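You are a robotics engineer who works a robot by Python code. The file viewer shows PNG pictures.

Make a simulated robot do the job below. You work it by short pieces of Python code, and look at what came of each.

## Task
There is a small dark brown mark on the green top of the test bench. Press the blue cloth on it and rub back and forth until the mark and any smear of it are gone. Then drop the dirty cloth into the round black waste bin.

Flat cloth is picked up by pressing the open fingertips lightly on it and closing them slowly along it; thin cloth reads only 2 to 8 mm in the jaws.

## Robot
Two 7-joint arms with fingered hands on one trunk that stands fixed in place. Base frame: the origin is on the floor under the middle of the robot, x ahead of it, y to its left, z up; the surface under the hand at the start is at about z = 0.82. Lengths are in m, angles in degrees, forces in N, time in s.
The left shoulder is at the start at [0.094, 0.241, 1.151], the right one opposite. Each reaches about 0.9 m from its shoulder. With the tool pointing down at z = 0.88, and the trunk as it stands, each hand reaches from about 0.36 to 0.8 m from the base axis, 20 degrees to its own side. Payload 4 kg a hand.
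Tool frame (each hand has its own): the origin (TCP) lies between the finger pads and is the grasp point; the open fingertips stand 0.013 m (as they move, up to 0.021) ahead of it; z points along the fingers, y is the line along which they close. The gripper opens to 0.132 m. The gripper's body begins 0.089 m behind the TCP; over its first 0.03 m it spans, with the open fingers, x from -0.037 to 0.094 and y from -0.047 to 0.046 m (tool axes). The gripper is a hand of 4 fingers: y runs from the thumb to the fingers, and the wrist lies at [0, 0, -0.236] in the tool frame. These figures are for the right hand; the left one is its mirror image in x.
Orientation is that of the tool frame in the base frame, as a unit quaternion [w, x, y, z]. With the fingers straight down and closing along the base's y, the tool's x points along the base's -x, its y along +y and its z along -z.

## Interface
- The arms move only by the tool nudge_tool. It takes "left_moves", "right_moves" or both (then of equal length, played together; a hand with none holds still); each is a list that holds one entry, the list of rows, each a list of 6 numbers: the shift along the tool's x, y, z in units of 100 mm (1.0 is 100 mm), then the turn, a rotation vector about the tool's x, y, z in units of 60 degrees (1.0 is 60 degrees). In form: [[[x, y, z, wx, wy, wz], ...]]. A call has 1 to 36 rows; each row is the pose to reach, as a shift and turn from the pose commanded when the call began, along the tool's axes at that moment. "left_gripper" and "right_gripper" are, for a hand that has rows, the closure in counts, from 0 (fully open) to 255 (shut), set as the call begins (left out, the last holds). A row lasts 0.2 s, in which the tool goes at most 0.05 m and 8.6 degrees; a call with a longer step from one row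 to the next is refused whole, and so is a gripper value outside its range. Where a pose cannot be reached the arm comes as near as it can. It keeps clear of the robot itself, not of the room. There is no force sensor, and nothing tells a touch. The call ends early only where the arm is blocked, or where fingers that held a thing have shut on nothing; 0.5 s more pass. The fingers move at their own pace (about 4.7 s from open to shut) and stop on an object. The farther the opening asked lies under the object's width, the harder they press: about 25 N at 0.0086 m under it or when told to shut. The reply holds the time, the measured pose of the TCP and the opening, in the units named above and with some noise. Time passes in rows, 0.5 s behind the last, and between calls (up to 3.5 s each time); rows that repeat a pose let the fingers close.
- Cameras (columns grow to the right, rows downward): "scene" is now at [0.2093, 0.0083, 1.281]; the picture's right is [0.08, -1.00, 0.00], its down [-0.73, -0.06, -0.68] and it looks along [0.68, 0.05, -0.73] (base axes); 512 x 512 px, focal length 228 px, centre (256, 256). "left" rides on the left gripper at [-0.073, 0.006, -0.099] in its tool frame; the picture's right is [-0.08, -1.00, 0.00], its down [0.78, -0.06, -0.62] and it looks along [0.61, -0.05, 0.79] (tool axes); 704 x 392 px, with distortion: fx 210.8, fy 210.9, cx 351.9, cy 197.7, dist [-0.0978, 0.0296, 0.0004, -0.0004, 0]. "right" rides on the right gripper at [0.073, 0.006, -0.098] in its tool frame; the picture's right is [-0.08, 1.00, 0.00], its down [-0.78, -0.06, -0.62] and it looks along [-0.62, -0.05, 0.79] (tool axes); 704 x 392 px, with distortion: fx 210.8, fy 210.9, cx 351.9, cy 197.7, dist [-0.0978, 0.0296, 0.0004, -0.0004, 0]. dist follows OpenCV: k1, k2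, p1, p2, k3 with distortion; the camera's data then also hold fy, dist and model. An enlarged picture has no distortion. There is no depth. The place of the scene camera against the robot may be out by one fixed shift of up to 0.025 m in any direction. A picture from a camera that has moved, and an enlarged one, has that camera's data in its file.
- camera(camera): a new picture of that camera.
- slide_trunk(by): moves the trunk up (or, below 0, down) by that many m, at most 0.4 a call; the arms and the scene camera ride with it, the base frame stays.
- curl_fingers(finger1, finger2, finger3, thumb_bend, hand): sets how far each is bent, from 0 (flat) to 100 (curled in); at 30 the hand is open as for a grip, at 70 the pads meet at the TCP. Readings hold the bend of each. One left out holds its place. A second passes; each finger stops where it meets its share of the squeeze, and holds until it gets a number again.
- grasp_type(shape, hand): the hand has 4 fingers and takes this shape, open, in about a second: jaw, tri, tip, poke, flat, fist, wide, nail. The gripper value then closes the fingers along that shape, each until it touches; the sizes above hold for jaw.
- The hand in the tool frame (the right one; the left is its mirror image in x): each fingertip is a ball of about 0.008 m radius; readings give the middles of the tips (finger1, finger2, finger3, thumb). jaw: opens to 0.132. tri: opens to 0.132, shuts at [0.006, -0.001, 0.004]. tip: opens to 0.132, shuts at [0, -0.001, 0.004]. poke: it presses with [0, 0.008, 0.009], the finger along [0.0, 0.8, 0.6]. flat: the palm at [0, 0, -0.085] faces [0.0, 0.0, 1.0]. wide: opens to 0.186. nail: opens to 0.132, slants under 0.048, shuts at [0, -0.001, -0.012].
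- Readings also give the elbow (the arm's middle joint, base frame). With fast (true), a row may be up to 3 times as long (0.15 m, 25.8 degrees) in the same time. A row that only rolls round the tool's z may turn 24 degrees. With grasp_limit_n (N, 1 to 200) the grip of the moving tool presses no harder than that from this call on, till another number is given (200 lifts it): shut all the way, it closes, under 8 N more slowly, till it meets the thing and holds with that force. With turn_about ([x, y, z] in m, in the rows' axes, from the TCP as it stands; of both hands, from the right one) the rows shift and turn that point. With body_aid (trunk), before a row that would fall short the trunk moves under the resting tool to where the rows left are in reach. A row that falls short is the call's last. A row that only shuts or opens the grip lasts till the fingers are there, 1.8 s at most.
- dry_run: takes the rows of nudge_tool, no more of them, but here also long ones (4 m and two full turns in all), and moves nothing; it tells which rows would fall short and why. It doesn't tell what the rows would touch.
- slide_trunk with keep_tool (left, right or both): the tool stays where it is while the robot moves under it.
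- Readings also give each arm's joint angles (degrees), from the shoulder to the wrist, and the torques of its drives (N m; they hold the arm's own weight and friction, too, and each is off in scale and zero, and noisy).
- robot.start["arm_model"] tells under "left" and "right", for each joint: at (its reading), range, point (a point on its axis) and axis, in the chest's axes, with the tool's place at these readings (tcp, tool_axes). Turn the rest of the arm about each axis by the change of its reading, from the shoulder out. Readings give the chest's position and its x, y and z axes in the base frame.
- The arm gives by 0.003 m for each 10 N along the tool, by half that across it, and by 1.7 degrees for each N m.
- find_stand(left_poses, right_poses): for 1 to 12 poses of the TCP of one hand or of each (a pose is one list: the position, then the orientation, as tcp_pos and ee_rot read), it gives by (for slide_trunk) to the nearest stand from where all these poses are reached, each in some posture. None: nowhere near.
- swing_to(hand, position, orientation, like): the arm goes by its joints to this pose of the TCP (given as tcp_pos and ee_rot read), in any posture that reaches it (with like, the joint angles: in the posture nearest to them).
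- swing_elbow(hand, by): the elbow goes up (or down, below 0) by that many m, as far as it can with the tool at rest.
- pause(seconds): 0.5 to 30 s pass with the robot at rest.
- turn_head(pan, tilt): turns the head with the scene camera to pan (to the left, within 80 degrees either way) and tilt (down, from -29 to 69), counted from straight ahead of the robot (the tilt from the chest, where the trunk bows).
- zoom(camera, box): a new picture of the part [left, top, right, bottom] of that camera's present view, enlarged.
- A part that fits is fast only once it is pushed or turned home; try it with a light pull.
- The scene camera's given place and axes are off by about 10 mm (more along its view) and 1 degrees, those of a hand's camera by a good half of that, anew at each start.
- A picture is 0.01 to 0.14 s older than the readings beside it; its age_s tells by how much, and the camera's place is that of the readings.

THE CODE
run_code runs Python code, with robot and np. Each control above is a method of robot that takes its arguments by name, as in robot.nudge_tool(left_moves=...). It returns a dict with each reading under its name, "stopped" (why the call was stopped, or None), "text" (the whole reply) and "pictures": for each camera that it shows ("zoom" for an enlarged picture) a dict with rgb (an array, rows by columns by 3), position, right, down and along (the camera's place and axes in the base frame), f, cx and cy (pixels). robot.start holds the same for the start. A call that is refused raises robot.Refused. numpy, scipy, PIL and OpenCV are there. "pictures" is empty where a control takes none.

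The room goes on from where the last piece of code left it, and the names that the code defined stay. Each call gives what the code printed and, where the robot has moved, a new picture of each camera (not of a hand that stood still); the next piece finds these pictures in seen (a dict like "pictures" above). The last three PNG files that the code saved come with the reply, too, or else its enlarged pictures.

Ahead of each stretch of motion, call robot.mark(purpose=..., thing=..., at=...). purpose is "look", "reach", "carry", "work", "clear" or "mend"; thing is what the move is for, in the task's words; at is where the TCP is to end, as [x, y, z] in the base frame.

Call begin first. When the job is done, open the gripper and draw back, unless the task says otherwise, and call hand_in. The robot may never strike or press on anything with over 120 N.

Request:
begin()

```text
The code runs in /workdir/runs/start0.
time_s: 0.0
left_tcp_pos: [0.4437, 0.3947, 1.0643]
left_ee_rot: [0.0, 0.0, 1.0, 0.0]
left_width: 0.1317
left_shape: jaw
left_bend: [30.0, 30.0, 30.0, 30.0]
left_fingertips: [[-0.0226, 0.0742, 0.0055], [-0.0002, 0.074, 0.0051], [0.0226, 0.0747, 0.0048], [0.0007, -0.0765, 0.0047]]
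left_joint angles: [164.7, -13.2, -40.3, 114.1, 30.7, -57.8, 37.9]
left_joint torques: [11.67, -0.77, -3.6, -4.54, 0.07, -0.16, 0.07]
left_elbow: [0.2596, 0.1833, 1.447]
right_tcp_pos: [0.5274, 0.0169, 0.9676]
right_ee_rot: [0.0, -0.001, 1.0, 0.0]
right_width: 0.1321
right_shape: jaw
right_bend: [30.0, 30.0, 30.0, 30.0]
right_fingertips: [[0.0236, 0.0744, 0.0056], [-0.0001, 0.0738, 0.0042], [-0.0228, 0.0735, 0.0042], [0.0, -0.0754, 0.0036]]
right_joint angles: [143.7, -4.9, 40.9, 90.7, -32.0, -53.8, -36.1]
right_joint torques: [15.93, 4.56, 2.35, -4.26, 0.16, -0.05, -0.03]
right_elbow: [0.355, -0.1926, 1.3702]
trunk travel left (down, up): [-0.165, 0.186]
chest position: [0.074, -0.0003, 1.1536]
chest axes: [[0.9854, 0.0004, -0.1702], [-0.0004, 1.0, 0.0], [0.1702, 0.0001, 0.9854]]
head pan, tilt: [4.4, 47.0]
at 0 s; pictures: scene, right, left
```

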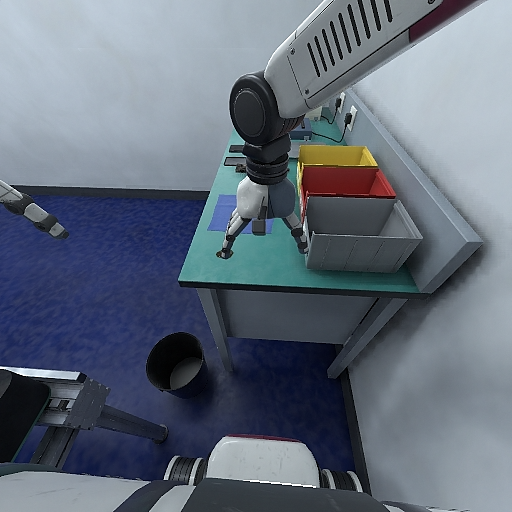

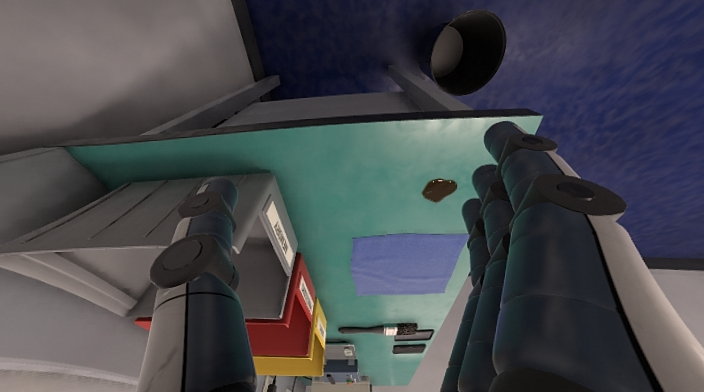

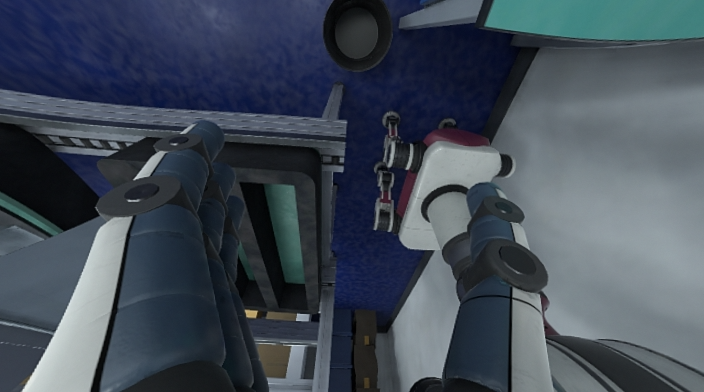

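```python
from PIL import Image
import cv2
print(robot.start.keys())
for k,p in robot.start['pictures'].items():
    print(k,{a:(b if a!='rgb' else b.shape) for a,b in p.items()})
print(robot.start['arm_model'])
z1=robot.zoom(camera='scene',box=[170,140,330,300])
print(z1['text'])
z2=robot.zoom(camera='right',box=[320,140,520,340])
print(z2['text'])
z3=robot.zoom(camera='scene',box=[60,260,260,460])
for i,z in enumerate([z1,z2,z3]):
    p=z['pictures']['zoom']
    print({a:(b if a!='rgb' else b.shape) for a,b in p.items()})
    Image.fromarray(p['rgb']).save(f'z{i}.png')
```

```text
dict_keys(['stopped', 'text', 'time_s', 'left_tcp_pos', 'left_ee_rot', 'left_width', 'left_shape', 'left_bend', 'left_fingertips', 'left_joint angles', 'left_joint torques', 'left_elbow', 'right_tcp_pos', 'right_ee_rot', 'right_width', 'right_shape', 'right_bend', 'right_fingertips', 'right_joint angles', 'right_joint torques', 'right_elbow', 'trunk travel left (down, up)', 'chest position', 'chest axes', 'head pan, tilt', 'pictures', 'arm_model'])
scene {'position': array([0.2093, 0.0083, 1.281 ]), 'right': array([ 0.0779, -0.997 ,  0.    ]), 'down': array([-0.7289, -0.057 , -0.6823]), 'along': array([ 0.6802,  0.0532, -0.7311]), 'f': 228.0, 'cx': 256.0, 'cy': 256.0, 'age_s': 0.037, 'rgb': (512, 512, 3)}
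right {'position': array([0.4545, 0.0239, 1.0664]), 'right': array([7.710e-02, 9.971e-01, 8.000e-04]), 'down': array([ 0.784 , -0.0611,  0.6178]), 'along': array([ 0.616 , -0.0469, -0.7864]), 'f': 210.8, 'cx': 351.9, 'cy': 197.7, 'fy': 210.9, 'dist': array([-0.0978,  0.0296,  0.0004, -0.0004,  0.    ]), 'model': 'radial', 'age_s': 0.036, 'rgb': (392, 704, 3)}
left {'position': array([0.5177, 0.4005, 1.1619]), 'right': array([ 7.820e-02, -9.969e-01,  2.000e-04]), 'down': array([-0.7852, -0.0615,  0.6163]), 'along': array([-0.6143, -0.0484, -0.7876]), 'f': 210.8, 'cx': 351.9, 'cy': 197.7, 'fy': 210.9, 'dist': array([-0.0978,  0.0296,  0.0004, -0.0004,  0.    ]), 'model': 'radial', 'age_s': 0.018, 'rgb': (392, 704, 3)}
{'left': {'at': [164.73, -13.24, -40.26, 114.07, 30.69, -57.82, 37.94], 'range': [[-66.0, 170.0], [-23.0, 147.0], [-147.0, 147.0], [2.0, 144.0], [-164.0, 164.0], [-115.0, 115.0], [-172.0, 172.0]], 'point': [[0.02, 0.1702, 0.0], [0.02, 0.2412, 0.0], [0.0464, 0.2176, 0.0967], [0.1316, 0.1817, 0.3205], [0.2095, 0.2509, 0.3017], [0.3394, 0.3947, 0.2077], [0.3487, 0.3947, 0.1535]], 'axis': [[0.0, -1.0, 0.0], [-0.9647, 0.0, 0.2634], [-0.2564, 0.229, -0.9391], [-0.5774, 0.7428, 0.3388], [-0.6031, -0.6678, 0.4362], [0.7774, -0.6145, 0.1342], [-0.1702, -0.0002, 0.9854]], 'slides': [False, False, False, False, False, False, False], 'tcp': [0.3796, 0.3948, -0.0252], 'tool_axes': [[-0.9854, -0.0004, -0.1702], [-0.0004, 1.0, 0.0001], [0.1702, 0.0002, -0.9854]]}, 'right': {'at': [143.7, -4.88, 40.94, 90.66, -32.03, -53.77, -36.11], 'range': [[-66.0, 170.0], [-23.0, 147.0], [-147.0, 147.0], [2.0, 144.0], [-164.0, 164.0], [-115.0, 115.0], [-172.0, 172.0]], 'point': [[0.02, -0.1702, 0.0], [0.02, -0.2412, 0.0], [0.0807, -0.2324, 0.0827], [0.24, -0.1921, 0.2606], [0.3158, -0.1232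, 0.234], [0.4384, 0.0172, 0.126], [0.4477, 0.0172, 0.0718]], 'axis': [[0.0, -1.0, 0.0], [0.8059, 0.0, -0.5921], [0.5899, 0.0851, 0.803], [-0.5662, 0.7526, 0.3362], [0.5689, 0.6519, -0.5014], [0.7964, -0.5889, 0.1379], [0.1706, 0.0, -0.9853]], 'slides': [False, False, False, False, False, False, False], 'tcp': [0.4787, 0.0172, -0.1069], 'tool_axes': [[-0.9853, -0.0005, -0.1706], [-0.0005, 1.0, -0.0001], [0.1706, 0.0, -0.9853]]}}
3.20 times; it has an f, cx and cy of its own
1.81 times; it has an f, cx and cy of its own
{'position': array([0.2093, 0.0083, 1.281 ]), 'right': array([ 0.0779, -0.997 ,  0.    ]), 'down': array([-0.7289, -0.057 , -0.6823]), 'along': array([ 0.6802,  0.0532, -0.7311]), 'f': 729.5, 'cx': 275.2, 'cy': 371.2, 'age_s': 0.037, 'rgb': (512, 512, 3)}
{'position': array([0.4545, 0.0239, 1.0664]), 'right': array([7.710e-02, 9.971e-01, 8.000e-04]), 'down': array([ 0.784 , -0.0611,  0.6178]), 'along': array([ 0.616 , -0.0469, -0.7864]), 'f': 382.2, 'cx': 216.9, 'cy': 111.2, 'age_s': 0.036, 'rgb': (390, 704, 3)}
{'position': array([0.2093, 0.0083, 1.281 ]), 'right': array([ 0.0779, -0.997 ,  0.    ]), 'down': array([-0.7289, -0.057 , -0.6823]), 'along': array([ 0.6802,  0.0532, -0.7311]), 'f': 583.6, 'cx': 501.8, 'cy': -10.2, 'age_s': 0.037, 'rgb': (512, 512, 3)}
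at 0 s; pictures: z0.png, z1.png, z2.png
```

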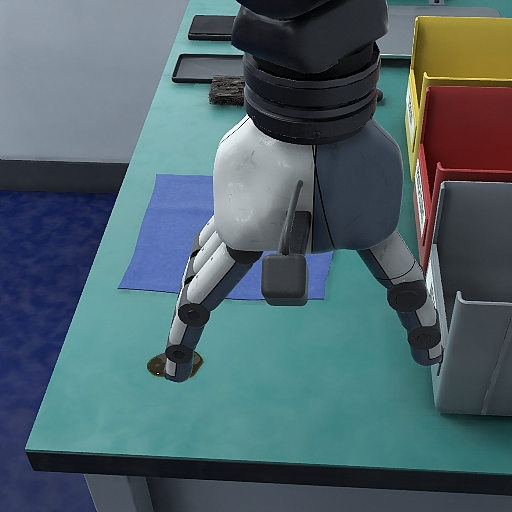

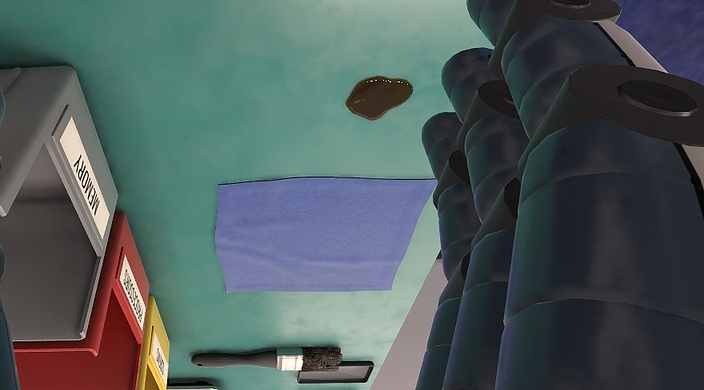

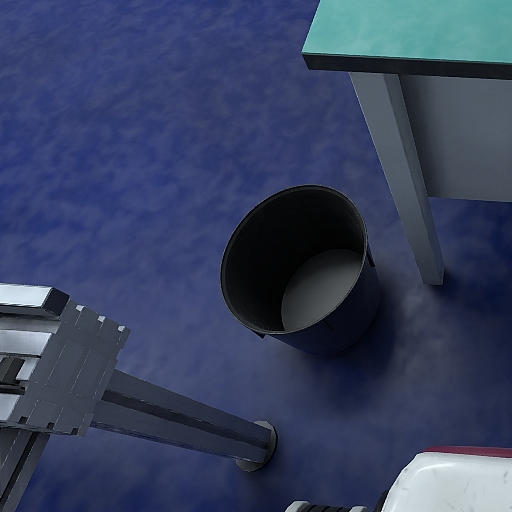

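```python
def ray(p,u,v):
    if 'dist' in p and p['dist'] is not None:
        K=np.array([[p['f'],0,p['cx']],[0,p.get('fy',p['f']),p['cy']],[0,0,1]])
        x,y=cv2.undistortPointsIter(np.array([[[u,v]]],float),K,np.array(p['dist']),None,None,(cv2.TERM_CRITERIA_COUNT|cv2.TERM_CRITERIA_EPS,100,1e-9))[0,0]
    else:
        x=(u-p['cx'])/p['f'];y=(v-p['cy'])/p['f']
    d=x*p['right']+y*p['down']+p['along']
    return np.array(p['position']),d/np.linalg.norm(d)
def onz(p,u,v,z):
    o,d=ray(p,u,v);return o+d*(z-o[2])/d[2]
def tri(*rs):
    A=np.zeros((3,3));b=np.zeros(3)
    for o,d in rs:
        M=np.eye(3)-np.outer(d,d);A+=M;b+=M@o
    x=np.linalg.solve(A,b)
    return x,[round(float(np.linalg.norm(np.cross(x-o,d))),4) for o,d in rs]
def proj(p,X):
    v=np.array(X)-p['position'];x=v@p['right']/(v@p['along']);y=v@p['down']/(v@p['along'])
    if 'dist' in p:
        k1,k2,p1,p2,k3=p['dist'];r=x*x+y*y;s=1+k1*r+k2*r*r
        x,y=x*s+2*p1*x*y+p2*(r+2*x*x),y*s+p1*(r+2*y*y)+2*p2*x*y
    return np.array([p['cx']+p['f']*x,p['cy']+p.get('fy',p['f'])*y])
np.set_printoptions(precision=4,suppress=True)
S=z1['pictures']['zoom'];R=z2['pictures']['zoom'];B=z3['pictures']['zoom']
P0=robot.start['pictures']
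print('mark',tri(ray(S,175,364),ray(R,379,97)))
print('cloth near right',tri(ray(S,324,299),ray(R,218,184)))
print('cloth far left',tri(ray(S,157,175),ray(R,391,290)))
print('table corner',tri(ray(S,26,451),ray(P0['right'],542.5,116)))
print('brush end',tri(ray(S,210,92),ray(R,341,358)))
for z in (0.82,):
    for n,uv in dict(mark=(175,364),nl=(119,289),nr=(324,299),fl=(157,175),corner=(26,451),edge=(511,473),edge2=(189,0),bin=(437,413)).items():
        print('S',n,onz(S,*uv,z))
    for n,uv in dict(mark=(379,97),m1=(346,102),m2=(413,88),m3=(380,75),m4=(373,120),nr=(218,184),nl=(436,179),fl=(391,290),fr=(226,292)).items():
        print('R',n,onz(R,*uv,z))
z4=robot.zoom(camera='right',box=[405,165,475,215]);z5=robot.zoom(camera='left',box=[290,0,430,90]);z6=robot.zoom(camera='right',box=[400,0,560,140])
for i,z in enumerate([z4,z5,z6]):
    Image.fromarray(z['pictures']['zoom']['rgb']).save(f'z{i}.png')
```

```text
mark (array([0.6215, 0.1255, 0.8439]), [0.0032, 0.0032])
cloth near right (array([0.7449, 0.0028, 0.8123]), [0.0003, 0.0003])
cloth far left (array([0.8861, 0.1866, 0.8539]), [0.0024, 0.0024])
table corner (array([0.5289, 0.2247, 0.84  ]), [0.0053, 0.0053])
brush end (array([1.0656, 0.1531, 0.8593]), [0.0028, 0.0028])
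S mark [0.64   0.1297 0.82  ]
S nl [0.7347 0.2007 0.82  ]
S nr [0.7356 0.0028 0.82  ]
S fl [0.9363 0.202  0.82  ]
S corner [0.5376 0.23   0.82  ]
S edge [ 0.5461 -0.1462  0.82  ]
S edge2 [1.4604 0.2485 0.82  ]
S bin [ 0.6018 -0.0942  0.82  ]
R mark [0.6432 0.1391 0.82  ]
R m1 [0.6462 0.1135 0.82  ]
R m2 [0.6364 0.1641 0.82  ]
R m3 [0.6221 0.136  0.82  ]
R m4 [0.667  0.1385 0.82  ]
R nr [0.7366 0.0034 0.82  ]
R nl [0.7457 0.2111 0.82  ]
R fl [0.9591 0.2117 0.82  ]
R fr [ 0.9475 -0.0021  0.82  ]
at 0 s; pictures: z0.png, z1.png, z2.png
```

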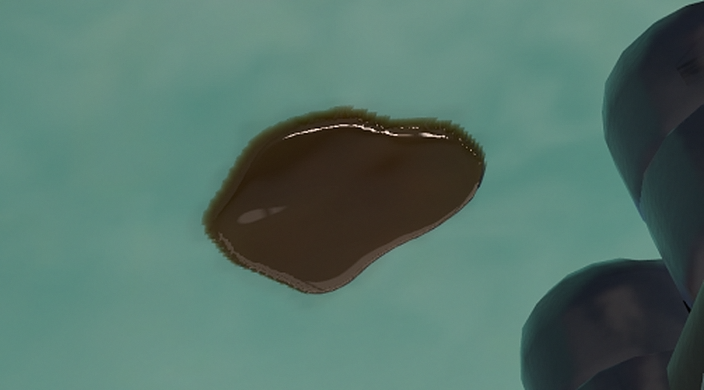

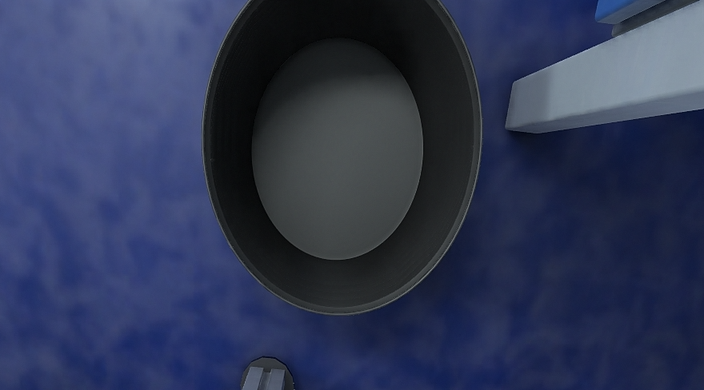

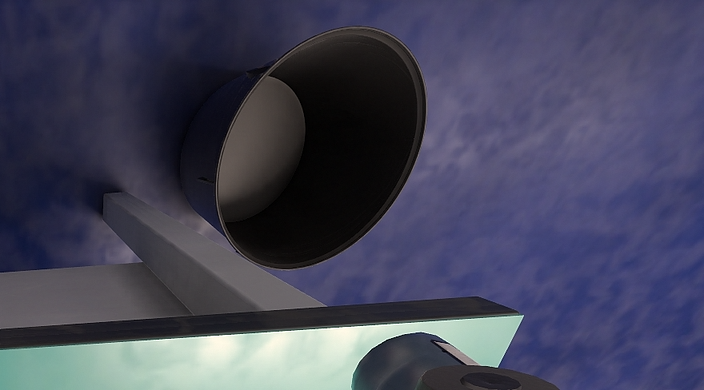

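```python
from scipy.optimize import least_squares
from scipy.spatial.transform import Rotation as Rot
L5=z5['pictures']['zoom'];R6=z6['pictures']['zoom']
obs=[(B,[(310,185),(221,277),(366,240),(272,334),(340,302),(258,207),(349,200),(235,316)]),
     (L5,[(203,145),(481,130),(335,315),(247,0),(441,0),(235,255),(440,255)]),
     (R6,[(357,27),(426,105),(283,268),(216,190),(268,72),(380,217)])]
def res(x):
    r=[]
    for p,pts in obs:
        for uv in pts:
            q=onz(p,*uv,x[2]);r.append(np.hypot(q[0]-x[0],q[1]-x[1])-x[3])
    return r
f=least_squares(res,[0.5,0.35,0.3,0.12]);print(f.x,np.round(f.fun,3))
def quat(Rm):
    q=Rot.from_matrix(Rm).as_quat();return [float(q[3]),float(q[0]),float(q[1]),float(q[2])]
def mat(q): return Rot.from_quat([q[1],q[2],q[3],q[0]]).as_matrix()
D=mat([0,0,1,0])
def ori(yaw=0,lean=0):
    return Rot.from_euler('y',-lean,degrees=True).as_matrix()@Rot.from_euler('z',yaw,degrees=True).as_matrix()@D
for x in (0.76,0.78,0.80,0.82,0.84):
  for hand in ('left','right'):
    r=robot.find_stand(**{hand+'_poses':[[x,0.105,0.832]+quat(D),[0.64,0.135,0.835]+quat(D)]})
    print(x,hand,r['text'])
```

```text
[0.5273 0.3842 0.2791 0.1181] [-0.007 -0.007  0.005  0.006  0.007 -0.015 -0.002 -0.001 -0.002  0.006
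 -0.012  0.01   0.014 -0.008 -0.007  0.009  0.017 -0.008 -0.012 -0.002
  0.008]
0.76 left by: -0.1
0.76 right by: None
0.78 left by: -0.1
0.78 right by: None
0.8 left by: None
0.8 right by: None
0.82 left by: None
0.82 right by: None
0.84 left by: None
0.84 right by: None
at 0 s; pictures: scene
```

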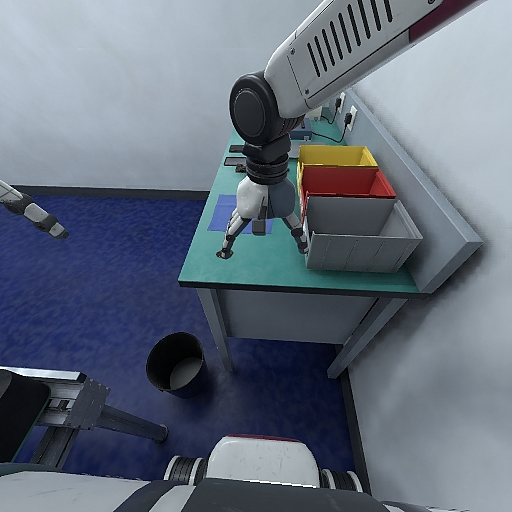

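```python
for x,y,lean in [(0.785,0.11,0),(0.79,0.11,0),(0.795,0.11,0),(0.79,0.12,0),(0.80,0.11,3),(0.80,0.11,5),(0.81,0.11,5),(0.82,0.11,8),(0.82,0.11,10),(0.84,0.11,12),(0.84,0.11,15)]:
    r=robot.find_stand(left_poses=[[x,y,0.832]+quat(ori(0,lean)),[0.64,0.135,0.835]+quat(D)])
    print(x,y,lean,r['text'],ori(0,lean)[:,2])
for z in (0.7,0.6,0.5,0.45):
    print(z,robot.find_stand(left_poses=[[0.53,0.385,z]+quat(D)])['text'])
za=robot.zoom(camera='scene',box=[0,330,170,500])
print(tri(ray(P0['scene'],85,373),ray(P0['left'],346,122)))
print(tri(ray(P0['scene'],179,281),ray(P0['left'],485,27)))
print(tri(ray(P0['right'],542.5,116),ray(P0['left'],485,27)))
zb=robot.zoom(camera='left',box=[440,0,560,70])
zc=robot.zoom(camera='right',box=[490,85,590,145])
```

```text
0.785 0.11 0 by: None [ 0.  0. -1.]
0.79 0.11 0 by: None [ 0.  0. -1.]
0.795 0.11 0 by: None [ 0.  0. -1.]
0.79 0.12 0 by: None [ 0.  0. -1.]
0.8 0.11 3 by: None [ 0.0523  0.     -0.9986]
0.8 0.11 5 by: -0.1 [ 0.0872  0.     -0.9962]
0.81 0.11 5 by: None [ 0.0872  0.     -0.9962]
0.82 0.11 8 by: None [ 0.1392  0.     -0.9903]
0.82 0.11 10 by: -0.1 [ 0.1736  0.     -0.9848]
0.84 0.11 12 by: None [ 0.2079  0.     -0.9781]
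0.84 0.11 15 by: -0.1 [ 0.2588  0.     -0.9659]
0.7 by: 0.0
0.6 by: -0.1
0.5 by: -0.1
0.45 by: -0.1
(array([0.3534, 0.4108, 0.7001]), [0.0156, 0.0156])
(array([0.5464, 0.2279, 0.8158]), [0.0056, 0.0056])
(array([0.5424, 0.2355, 0.8344]), [0.007, 0.007])
at 0 s; pictures: scene, 034_zoom.png, 035_zoom.png, 036_zoom.png
```

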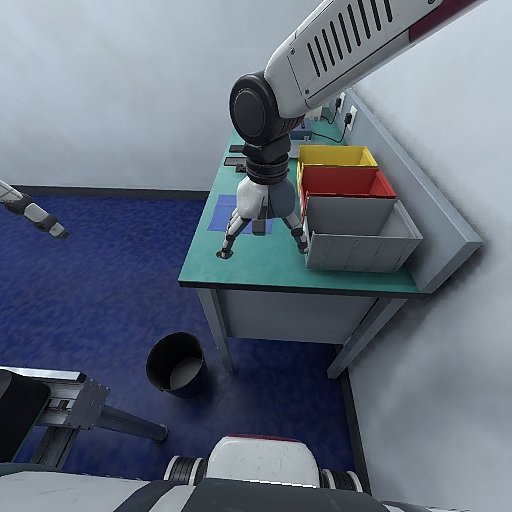

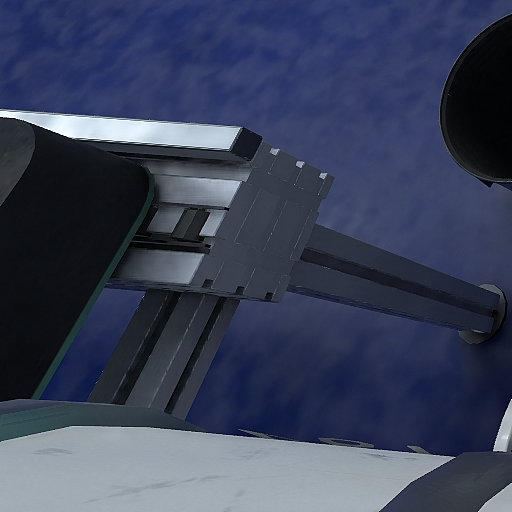

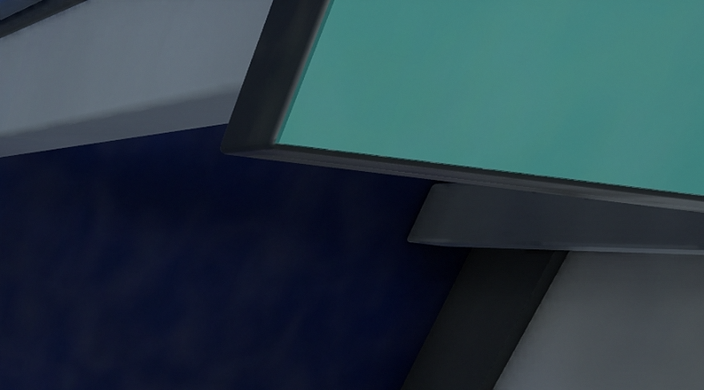

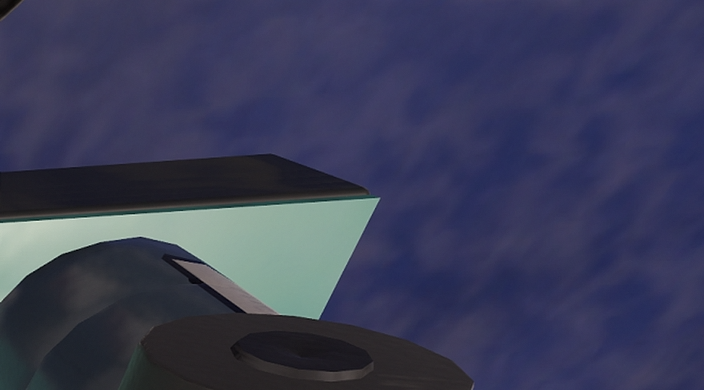

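```python
from scipy.spatial.transform import Slerp
last=robot.start
cmd={h:(np.array(last[h+'_tcp_pos']),D.copy()) for h in ('left','right')}
def rows_of(h,poses):
    p0,R0=cmd[h];out=[]
    for p,Rm in poses:
        out.append([float(v) for v in np.r_[R0.T@(np.array(p)-p0)/0.1,Rot.from_matrix(R0.T@Rm).as_rotvec(degrees=True)/60]])
    return [out]
def ease(n):
    t=np.arange(1,n+1)/n;return t*t*(3-2*t)
def path(h,p1,R1,n,ctrl=None):
    p0,R0=cmd[h];sl=Slerp([0,1],Rot.from_matrix([R0,R1]));out=[]
    pts=[p0]+[np.array(c,float) for c in (ctrl or [])]+[np.array(p1,float)]
    for s in ease(n):
        q=list(pts)
        while len(q)>1:q=[a*(1-s)+b*s for a,b in zip(q[:-1],q[1:])]
        out.append((q[0],sl(min(s,1)).as_matrix()))
    return out
def show(r,hs=('left',)):
    print('t',r['time_s'],'stopped',r['stopped'])
    for h in hs:
        for k in ('tcp_pos','ee_rot','width','bend','fingertips','joint angles','joint torques','elbow'):
            print(' ',h,k,r.get(h+'_'+k))
def go(left=None,right=None,**kw):
    global last
    a={}
    if left:a['left_moves']=rows_of('left',left)
    if right:a['right_moves']=rows_of('right',right)
    last=robot.nudge_tool(**a,**kw)
    if left:cmd['left']=(np.array(left[-1][0]),left[-1][1])
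    if right:cmd['right']=(np.array(right[-1][0]),right[-1][1])
    return last
pl=path('left',[0.70,0.16,1.04],ori(0,5),14)
pr=path('right',[0.48,-0.14,1.03],ori(35,0),14)
print(robot.dry_run(left_moves=rows_of('left',pl),right_moves=rows_of('right',pr))['text'])
```

```text
every row is in reach
left fingertips at the last pose, as now bent (base frame): [[0.724, 0.234, 1.037], [0.701, 0.234, 1.035], [0.678, 0.234, 1.033], [0.701, 0.084, 1.036]]
right fingertips at the last pose, as now bent (base frame): [[0.419, -0.092, 1.024], [0.438, -0.079, 1.025], [0.457, -0.066, 1.025], [0.523, -0.201, 1.026]]
at 0 s; pictures: scene
```

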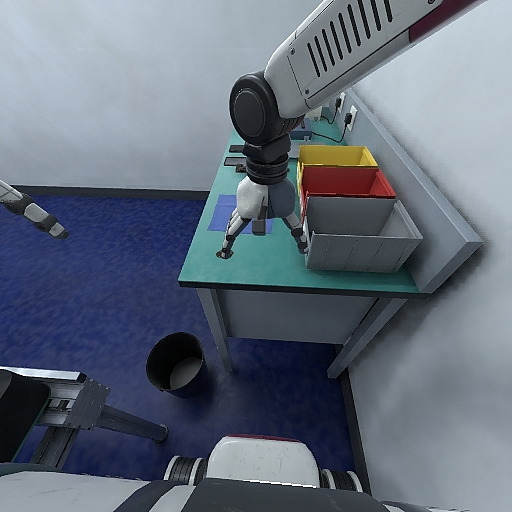

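```python
pr=path('right',[0.465,-0.14,1.03],ori(35,0),14)
robot.mark(purpose='reach',thing='blue cloth',at=[0.80,0.11,0.836])
r1=go(left=pl,right=pr);show(r1,('left','right'));print(r1['pictures'].keys())
if r1['stopped'] is None:
    LA=robot.camera(camera='left')['pictures']['left']
    u,v=proj(LA,[0.62,0.16,0.82])
    LAz=robot.zoom(camera='left',box=[int(u-110),max(0,int(v-62)),int(u+110),max(0,int(v-62))+124])['pictures']['zoom']
    r2=robot.slide_trunk(by=-0.1);last=r2;print(r2['text'])
```

```text
t 2.9 stopped stopped in row 12 (right hand): the arm was blocked; the commanded pose is now the measured one
  left tcp_pos [0.6587, 0.1978, 1.0426]
  left ee_rot [0.033, -0.002, 0.999, 0.0]
  left width 0.1318
  left bend [30.0, 30.0, 30.0, 30.0]
  left fingertips [[-0.0226, 0.0742, 0.0055], [-0.0002, 0.074, 0.0051], [0.0226, 0.0747, 0.0048], [0.0007, -0.0765, 0.0047]]
  left joint angles [147.6, -12.4, -9.8, 73.3, 17.5, -62.7, 83.8]
  left joint torques [17.41, 2.07, -2.66, -5.49, 0.12, -0.03, 0.05]
  left elbow [0.3432, 0.1712, 1.378]
  right tcp_pos [0.4734, -0.1145, 1.02]
  right ee_rot [0.004, -0.256, 0.967, 0.001]
  right width 0.1321
  right bend [30.0, 30.0, 30.0, 30.0]
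  right fingertips [[0.0236, 0.0744, 0.0056], [-0.0001, 0.0738, 0.0042], [-0.0228, 0.0735, 0.0042], [0.0, -0.0754, 0.0036]]
  right joint angles [155.2, 19.0, 40.7, 113.5, -43.4, -56.5, -63.6]
  right joint torques [12.96, 1.97, 3.48, -3.95, 0.28, -0.07, 0.06]
  right elbow [0.3007, -0.3335, 1.409]
dict_keys([])
at 3 s; pictures: scene, right, left
```

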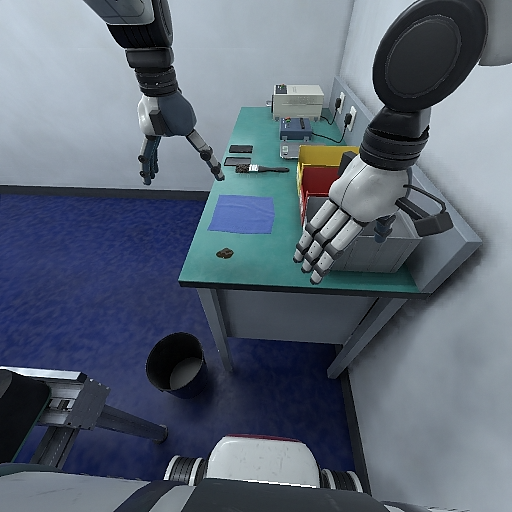

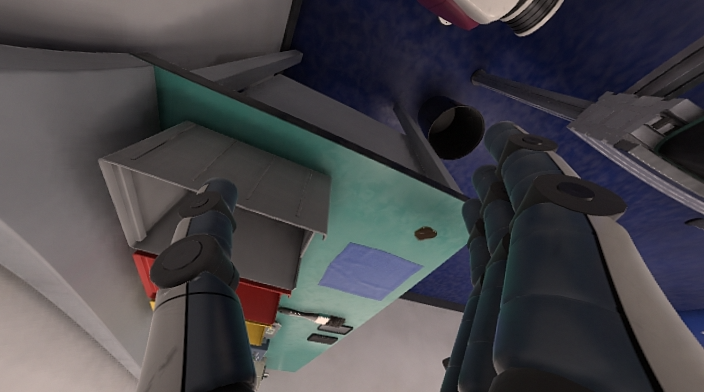

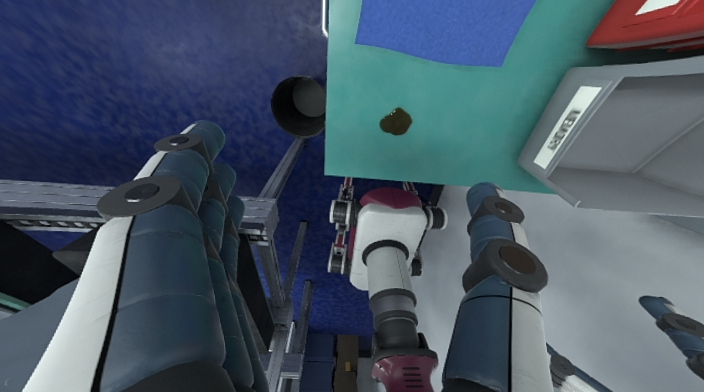

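```python
print(r1['text'])
P1=dict(seen)
for uv in [(350,400),(343,372),(362,460)]: print('skirting/floor',onz(P1['scene'],*uv,0))
print('bench back',onz(P1['scene'],431,294,0.82))
AM=robot.start['arm_model']
def fk(h,q,r):
    m=AM[h];Rm=np.eye(3);t=np.zeros(3);pts=[];axs=[]
    for i in range(7):
        a=np.array(m['axis'][i]);a/=np.linalg.norm(a);p=np.array(m['point'][i])
        pts.append(Rm@p+t);axs.append(Rm@a)
        Ri=Rot.from_rotvec(a*np.radians(q[i]-m['at'][i])).as_matrix()
        t=t+Rm@(p-Ri@p);Rm=Rm@Ri
    C=np.array(r['chest axes']).T;c=np.array(r['chest position'])
    return C@(Rm@np.array(m['tcp'])+t)+c, C@Rm@np.array(m['tool_axes']).T,[C@p+c for p in pts],[C@a for a in axs]
p,Rm,pts,axs=fk('right',r1['right_joint angles'],r1)
print(p,np.array(pts),axs[3])
sh,el,wr=pts[1],pts[3],pts[5];ax=(wr-sh)/np.linalg.norm(wr-sh)
for a in range(-50,11,10): print(a,sh+Rot.from_rotvec(ax*np.radians(a)).apply(el-sh))
z=robot.zoom(camera='scene',box=[352,0,512,160])
z=robot.zoom(camera='left',box=[504,250,704,392])
LA=P1['left'];LAz=robot.zoom(camera='left',box=[300,70,520,194])['pictures']['zoom']
```

```text
time_s: 2.9
left_tcp_pos: [0.6587, 0.1978, 1.0426]
left_ee_rot: [0.033, -0.002, 0.999, 0.0]
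left_width: 0.1318
left_shape: jaw
left_bend: [30.0, 30.0, 30.0, 30.0]
left_fingertips: [[-0.0226, 0.0742, 0.0055], [-0.0002, 0.074, 0.0051], [0.0226, 0.0747, 0.0048], [0.0007, -0.0765, 0.0047]]
left_joint angles: [147.6, -12.4, -9.8, 73.3, 17.5, -62.7, 83.8]
left_joint torques: [17.41, 2.07, -2.66, -5.49, 0.12, -0.03, 0.05]
left_elbow: [0.3432, 0.1712, 1.378]
right_tcp_pos: [0.4734, -0.1145, 1.02]
right_ee_rot: [0.004, -0.256, 0.967, 0.001]
right_width: 0.1321
right_shape: jaw
right_bend: [30.0, 30.0, 30.0, 30.0]
right_fingertips: [[0.0236, 0.0744, 0.0056], [-0.0001, 0.0738, 0.0042], [-0.0228, 0.0735, 0.0042], [0.0, -0.0754, 0.0036]]
right_joint angles: [155.2, 19.0, 40.7, 113.5, -43.4, -56.5, -63.6]
right_joint torques: [12.96, 1.97, 3.48, -3.95, 0.28, -0.07, 0.06]
right_elbow: [0.3007, -0.3335, 1.409]
left joints allow a turn about the tool's z of: [300.0, -20.0]
right joints allow a turn about the tool's z of: [270.0, -120.0]
trunk travel left (down, up): [-0.164, 0.187]
chest position: [0.074, -0.0007, 1.1548]
chest axes: [[0.9855, -0.0002, -0.1696], [0.0001, 1.0, -0.0008], [0.1696, 0.0008, 0.9855]]
head pan, tilt: [4.4, 47.0]
stopped in row 12 (right hand): the arm was blocked; the commanded pose is now the measured one
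skirting/floor [ 0.4874 -0.4264  0.    ]
skirting/floor [ 0.6127 -0.4155  0.    ]
skirting/floor [ 0.2709 -0.4325  0.    ]
bench back [ 0.5469 -0.3858  0.82  ]
[ 0.4751 -0.1152  1.0207] [[ 0.0937 -0.1709  1.1515]
 [ 0.0937 -0.2419  1.1516]
 [ 0.1489 -0.2753  1.2318]
 [ 0.3005 -0.3346  1.4111]
 [ 0.372  -0.2658  1.3745]
 [ 0.4731 -0.1162  1.257 ]
 [ 0.4735 -0.1159  1.202 ]] [-0.3969  0.7173  0.5727]
-50 [ 0.2227 -0.1347  1.4526]
-40 [ 0.2351 -0.1775  1.4591]
-30 [ 0.2495 -0.2202  1.4581]
-20 [ 0.2655 -0.2614  1.4496]
-10 [ 0.2827 -0.3     1.4338]
0 [ 0.3005 -0.3346  1.4111]
10 [ 0.3183 -0.3644  1.3824]
at 3 s; pictures: 042_zoom.png, 043_zoom.png, 044_zoom.png
```

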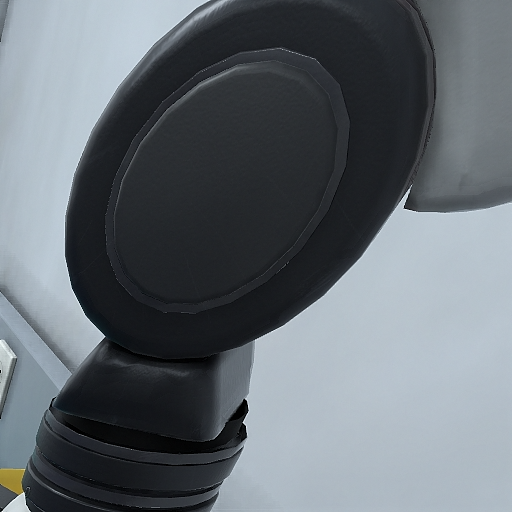

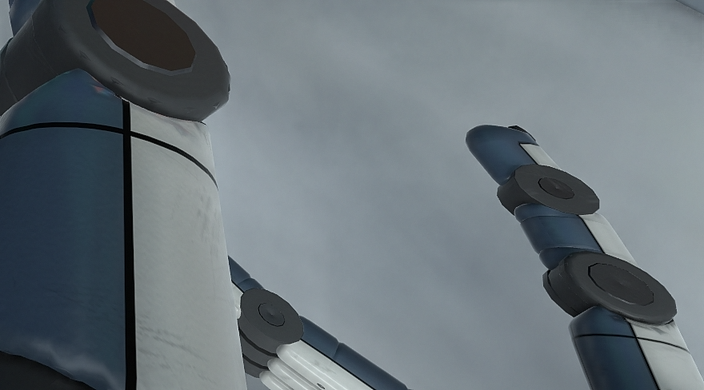

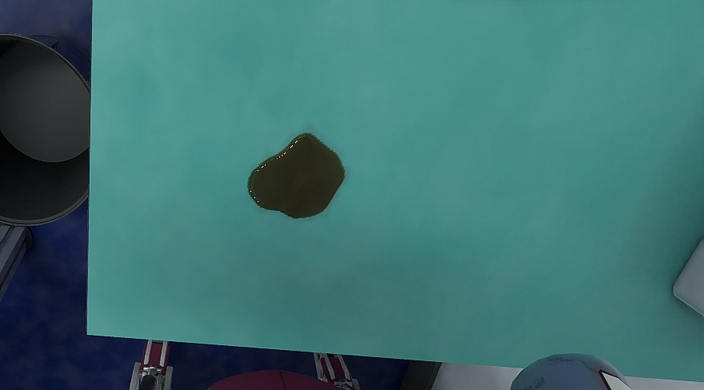

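```python
def ik(h,q,p1,R1,r,it=30):
    q=np.array(q,float)
    for _ in range(it):
        p,Rm,pts,axs=fk(h,q,r)
        e=np.r_[p1-p,Rot.from_matrix(R1@Rm.T).as_rotvec()]
        if np.linalg.norm(e)<1e-5:break
        J=np.array([np.r_[np.cross(a,p-c),a] for a,c in zip(axs,pts)]).T
        q+=np.degrees(J.T@np.linalg.solve(J@J.T+1e-4*np.eye(6),e))
    return q
def sim(h,q,p1,R1,r):
    p0,R0,_,_=fk(h,q,r);sl=Slerp([0,1],Rot.from_matrix([R0,R1]))
    for s in np.linspace(0,1,15)[1:]: q=ik(h,q,p0+(np.array(p1)-p0)*s,sl(s).as_matrix(),r)
    return q
q=sim('right',robot.start['right_joint angles'],r1['right_tcp_pos'],mat(r1['right_ee_rot']),r1)
print('check',q,fk('right',q,r1)[2][3])
for tgt in ([0.49,-0.07,0.965],[0.50,-0.05,0.965],[0.50,-0.04,0.965]):
    q=sim('right',r1['right_joint angles'],tgt,ori(25,0),r1);print(tgt,q.round(0),fk('right',q,r1)[2][3])
    for dp in (5,12,20):
        qq=q.copy()
        for s in np.linspace(0,1,8)[1:]:
            C=Rot.from_euler('y',9.8+dp*s,degrees=True).as_matrix()
            rr={'chest axes':C.T,'chest position':np.array([0.074+0.045*s,0,1.154-0.1*s])}
            qq=ik('right',qq,np.array(tgt)-[0,0,0.1*s],ori(25,0),rr)
        print('   ',dp,qq.round(0),fk('right',qq,rr)[2][3])
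for x in (0.73,0.74,0.75): print(x,robot.find_stand(left_poses=[[x,0.11,0.832]+quat(D)])['text'])
ZB=zb['pictures']['zoom'];ZC=zc['pictures']['zoom']
print('corner LL',tri(ray(ZB,279,144),ray(LAz,87,334)))
print('corner LR',tri(ray(ZC,380,198),ray(LAz,87,334)))
print('mark LR',tri(ray(R,379,97),ray(LAz,299,178)))
print('cloth nr LR',tri(ray(R,218,184),ray(LA,502,66)))
for uv in [(502,66),(355,43),(430,57)]: print(onz(LA,*uv,0.82))
```

```text
check [155.1849  19.0029  40.828  113.7732 -43.4845 -56.4224 -63.2074] [ 0.3005 -0.3346  1.4111]
[0.49, -0.07, 0.965] [148.   9.  40. 109. -44. -50. -56.] [ 0.3404 -0.2789  1.3892]
    5 [157.  10.  41. 118. -45. -46. -50.] [ 0.3663 -0.2819  1.304 ]
    12 [163.  11.  42. 117. -46. -48. -50.] [ 0.3672 -0.2868  1.2993]
    20 [171.  12.  43. 117. -47. -49. -49.] [ 0.3683 -0.2925  1.2937]
[0.5, -0.05, 0.965] [146.   7.  42. 105. -42. -51. -56.] [ 0.3481 -0.2627  1.383 ]
    5 [155.   8.  43. 114. -43. -48. -50.] [ 0.3745 -0.266   1.2985]
    12 [162.   8.  44. 113. -44. -49. -50.] [ 0.3756 -0.2708  1.2939]
    20 [169.   9.  45. 113. -46. -50. -49.] [ 0.3769 -0.2762  1.2883]
[0.5, -0.04, 0.965] [145.   6.  42. 104. -42. -51. -56.] [ 0.3497 -0.2548  1.3818]
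    5 [155.   6.  43. 113. -43. -48. -50.] [ 0.3763 -0.2579  1.2975]
    12 [161.   7.  44. 112. -44. -49. -49.] [ 0.3775 -0.2627  1.2929]
    20 [168.   8.  45. 112. -45. -50. -48.] [ 0.3788 -0.268   1.2874]
0.73 by: -0.1
0.74 by: -0.1
0.75 by: -0.1
corner LL (array([0.5512, 0.2324, 0.8295]), [0.0016, 0.0016])
corner LR (array([0.5427, 0.2395, 0.8227]), [0.0074, 0.0074])
mark LR (array([0.6442, 0.132 , 0.824 ]), [0.0066, 0.0066])
cloth nr LR (array([0.7367, 0.0001, 0.8237]), [0.0045, 0.0045])
[ 0.7387 -0.0072  0.82  ]
[0.7438 0.198  0.82  ]
[0.7375 0.0968 0.82  ]
at 3 s; pictures: scene
```

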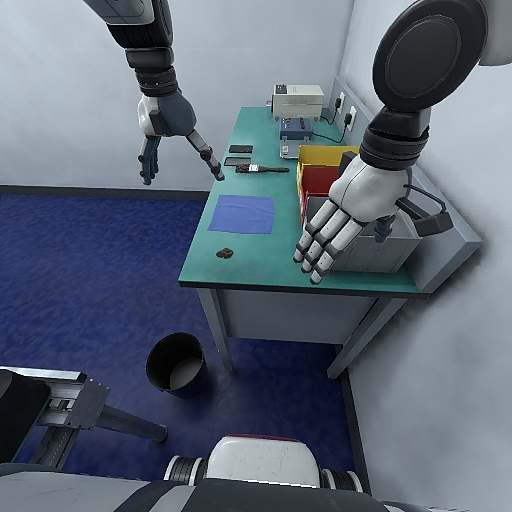

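```python
def sync(r,hs=('left','right')):
    for h in hs: cmd[h]=(np.array(r[h+'_tcp_pos']),mat(r[h+'_ee_rot']))
sync(r1)
robot.mark(purpose='mend',thing='right elbow clear of the wall',at=[0.49,-0.07,0.965])
r2=go(left=path('left',[0.70,0.16,1.04],ori(0,5),7),right=path('right',[0.49,-0.07,0.965],ori(25,0),7));show(r2,('left','right'))
if r2['stopped'] is None and r2['right_elbow'][1]>-0.29:
    LB=robot.camera(camera='left')['pictures']['left']
    def zoom_at(cam,X,w,h,P=None):
        P=P or robot.camera(camera=cam)['pictures'][cam]
        H,W=P['rgb'].shape[:2];u,v=proj(P,X)
        l=int(np.clip(u-w/2,0,W-w));t=int(np.clip(v-h/2,0,H-h))
        return robot.zoom(camera=cam,box=[l,t,l+w,t+h])['pictures']['zoom']
    LBz=zoom_at('left',[0.64,0.15,0.82],260,146,LB)
    robot.mark(purpose='reach',thing='blue cloth',at=[0.80,0.11,0.836])
    r3=robot.slide_trunk(by=-0.1);last=r3;print(r3['text'])
    LCz=zoom_at('left',[0.64,0.15,0.82],340,190)
```

```text
t 4.6 stopped None
  left tcp_pos [0.7006, 0.1588, 1.0406]
  left ee_rot [0.04, 0.001, 0.999, 0.004]
  left width 0.1318
  left bend [30.0, 30.0, 30.0, 30.0]
  left fingertips [[-0.0226, 0.0742, 0.0055], [-0.0002, 0.074, 0.0051], [0.0226, 0.0747, 0.0048], [0.0007, -0.0765, 0.0047]]
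  left joint angles [140.3, -13.3, -8.0, 58.5, 15.0, -68.1, 90.4]
  left joint torques [19.55, 3.03, -2.26, -5.33, 0.11, 0.0, 0.03]
  left elbow [0.3713, 0.1643, 1.3434]
  right tcp_pos [0.4926, -0.0707, 0.9648]
  right ee_rot [0.001, -0.219, 0.976, -0.001]
  right width 0.1321
  right bend [30.0, 30.0, 30.0, 30.0]
  right fingertips [[0.0236, 0.0744, 0.0056], [-0.0001, 0.0738, 0.0042], [-0.0228, 0.0735, 0.0042], [0.0, -0.0754, 0.0036]]
  right joint angles [147.9, 9.3, 40.1, 108.4, -43.3, -49.9, -56.4]
  right joint torques [14.51, 1.7, 2.51, -3.59, 0.14, -0.09, 0.05]
  right elbow [0.3388, -0.2751, 1.388]
time_s: 6.3
left_tcp_pos: [0.6991, 0.1585, 0.9355]
left_ee_rot: [0.037, 0.005, 0.999, 0.002]
left_width: 0.1318
left_shape: jaw
left_bend: [30.0, 30.0, 30.0, 30.0]
left_fingertips: [[-0.0226, 0.0742, 0.0055], [-0.0002, 0.074, 0.0051], [0.0226, 0.0747, 0.0048], [0.0007, -0.0765, 0.0047]]
left_joint angles: [169.4, -16.3, -6.2, 81.1, 19.0, -58.6, 85.7]
left_joint torques: [15.24, 4.12, -2.75, -5.11, 0.0, 0.0, 0.12]
left_elbow: [0.3889, 0.1466, 1.2896]
right_tcp_pos: [0.4903, -0.0688, 0.8674]
right_ee_rot: [0.004, -0.216, 0.976, 0.0]
right_width: 0.1321
right_shape: jaw
right_bend: [30.0, 30.0, 30.0, 30.0]
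right_fingertips: [[0.0236, 0.0744, 0.0056], [-0.0001, 0.0738, 0.0042], [-0.0228, 0.0735, 0.0042], [0.0, -0.0754, 0.0036]]
right_joint angles: [169.4, 12.8, 44.7, 122.3, -48.8, -47.4, -43.7]
right_joint torques: [11.85, 1.7, 2.48, -3.27, 0.17, -0.12, -0.05]
right_elbow: [0.391, -0.2974, 1.3025]
trunk travel left (down, up): [-0.064, 0.287]
chest position: [0.1459, 0.0003, 1.0533]
chest axes: [[0.8933, -0.0001, -0.4494], [0.0, 1.0, -0.0002], [0.4494, 0.0001, 0.8933]]
head pan, tilt: [4.5, 46.9]
at 6 s; pictures: scene, right, left, 051_zoom.png, 054_zoom.png
```

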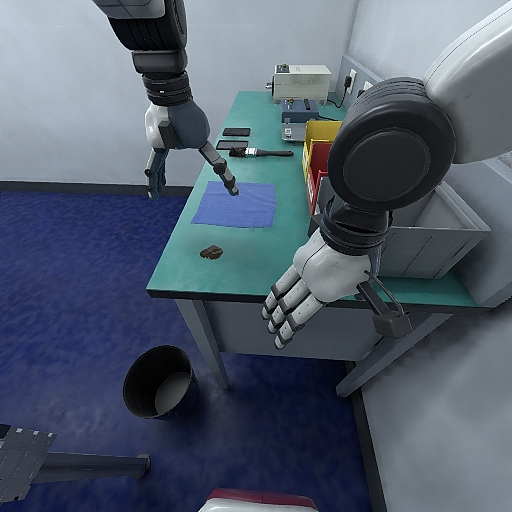

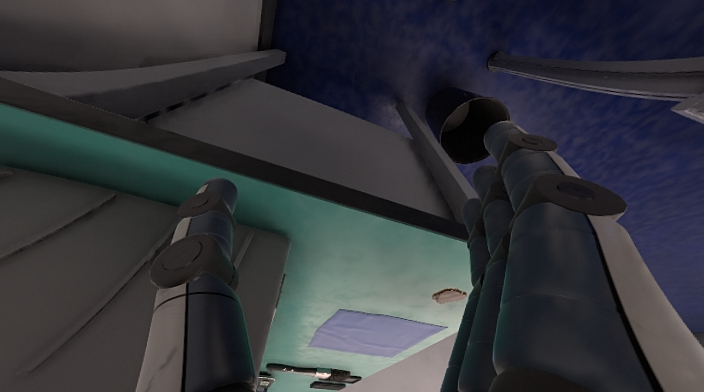

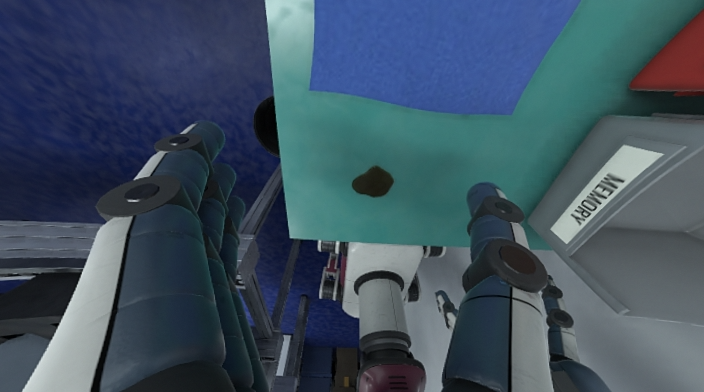

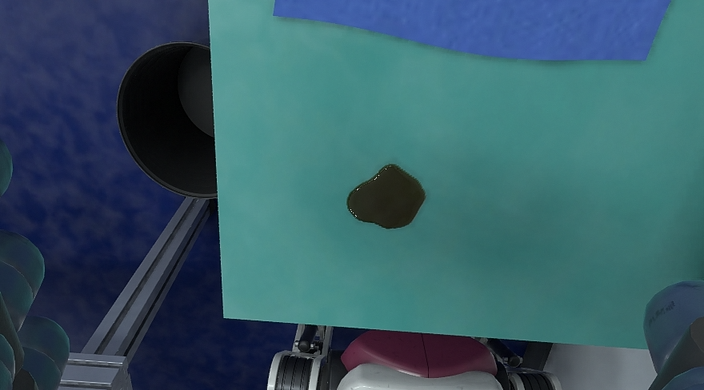

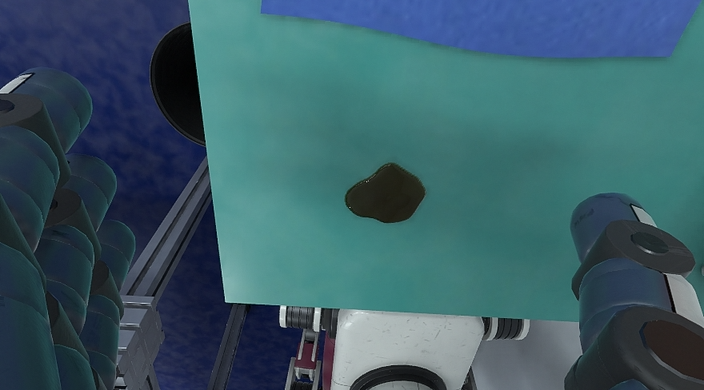

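```python
P3=dict(seen);LC=P3['left']
def blob(p,uv,rad=70):
    im=p['rgb'].astype(float);m=((im[...,1]<95)&(im[...,2]<70)&(im[...,0]>im[...,2])).astype(np.uint8)
    m=cv2.morphologyEx(m,cv2.MORPH_CLOSE,np.ones((7,7),np.uint8))
    n,lab,st,c=cv2.connectedComponentsWithStats(m);i=lab[uv[1],uv[0]];return c[i],st[i]
cA,_=blob(LAz,(299,178));cB,_=blob(LBz,(388,198));cC,_=blob(LCz,(386,195));print(cA,cB,cC)
print('mark',tri(ray(LAz,*cA),ray(LBz,*cB),ray(LCz,*cC)),tri(ray(LAz,*cA),ray(LCz,*cC)),tri(ray(LBz,*cB),ray(LCz,*cC)))
print('corner',tri(ray(LAz,87,334),ray(LBz,223,318),ray(LCz,225,302)))
print('cloth nr',tri(ray(LA,502,66),ray(LBz,645,60),ray(LCz,671,56)))
print('cloth nl',tri(ray(LA,355,43),ray(LBz,273,15),ray(LCz,261,13)))
sync(r3)
q=np.array(r3['left_joint angles'])
way=[([0.80,0.10,0.86],ori(0,5)),([0.80,0.10,0.835],ori(0,5)),([0.75,0.12,0.90],ori(0,3)),([0.645,0.13,0.835],D),([0.645,0.08,0.835],D),([0.645,0.18,0.835],D),([0.62,0.25,0.95],ori(0,10)),([0.53,0.385,0.85],D),([0.53,0.385,0.55],D)]
for p,Rm in way:
    q=sim('left',q,p,Rm,r3);f_=fk('left',q,r3);print(p,q.round(0),f_[2][3],np.linalg.norm(f_[0]-p).round(4))
```

```text
[297.8584 178.257 ] [387.2546 198.1944] [386.3271 194.7742]
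mark (array([0.649 , 0.1289, 0.8292]), [0.0006, 0.0004, 0.001]) (array([0.6493, 0.1292, 0.8299]), [0.0008, 0.0008]) (array([0.6474, 0.1287, 0.8257]), [0.0006, 0.0006])
corner (array([0.5513, 0.2343, 0.8275]), [0.0007, 0.0007, 0.0006])
cloth nr (array([0.7372, 0.0011, 0.8316]), [0.0012, 0.0005, 0.0013])
cloth nl (array([0.7426, 0.1982, 0.8397]), [0.0001, 0.0002, 0.0003])
[0.8, 0.1, 0.86] [143. -18. -10.  45.  17. -68.  96.] [0.4712 0.1413 1.1632] 0.0
[0.8, 0.1, 0.835] [141. -18. -10.  45.  17. -65.  96.] [0.4747 0.1403 1.1529] 0.0
[0.75, 0.12, 0.9] [157. -18.  -8.  63.  19. -64.  92.] [0.4345 0.1385 1.2309] 0.0
[0.645, 0.13, 0.835] [166. -20.  -2.  94.  23. -46.  86.] [0.3964 0.1247 1.2699] 0.0
[0.645, 0.08, 0.835] [166. -25.   1.  90.  24. -49.  91.] [0.3896 0.0965 1.2604] 0.0
[0.645, 0.18, 0.835] [166. -15.  -4.  96.  21. -45.  82.] [0.403  0.1546 1.2765] 0.0
[0.62, 0.25, 0.95] [186.  -9.  -9. 108.  18. -43.  74.] [0.3144 0.1936 1.3504] 0.0
[0.53, 0.385, 0.85] [178.   6. -22. 117.   9. -34.  61.] [0.3496 0.2894 1.3304] 0.0
[0.53, 0.385, 0.55] [132.  20.  -6. 100.  11.  -4.  58.] [0.4817 0.3618 1.1   ] 0.0
at 6 s; pictures: none, as the robot has not moved
```

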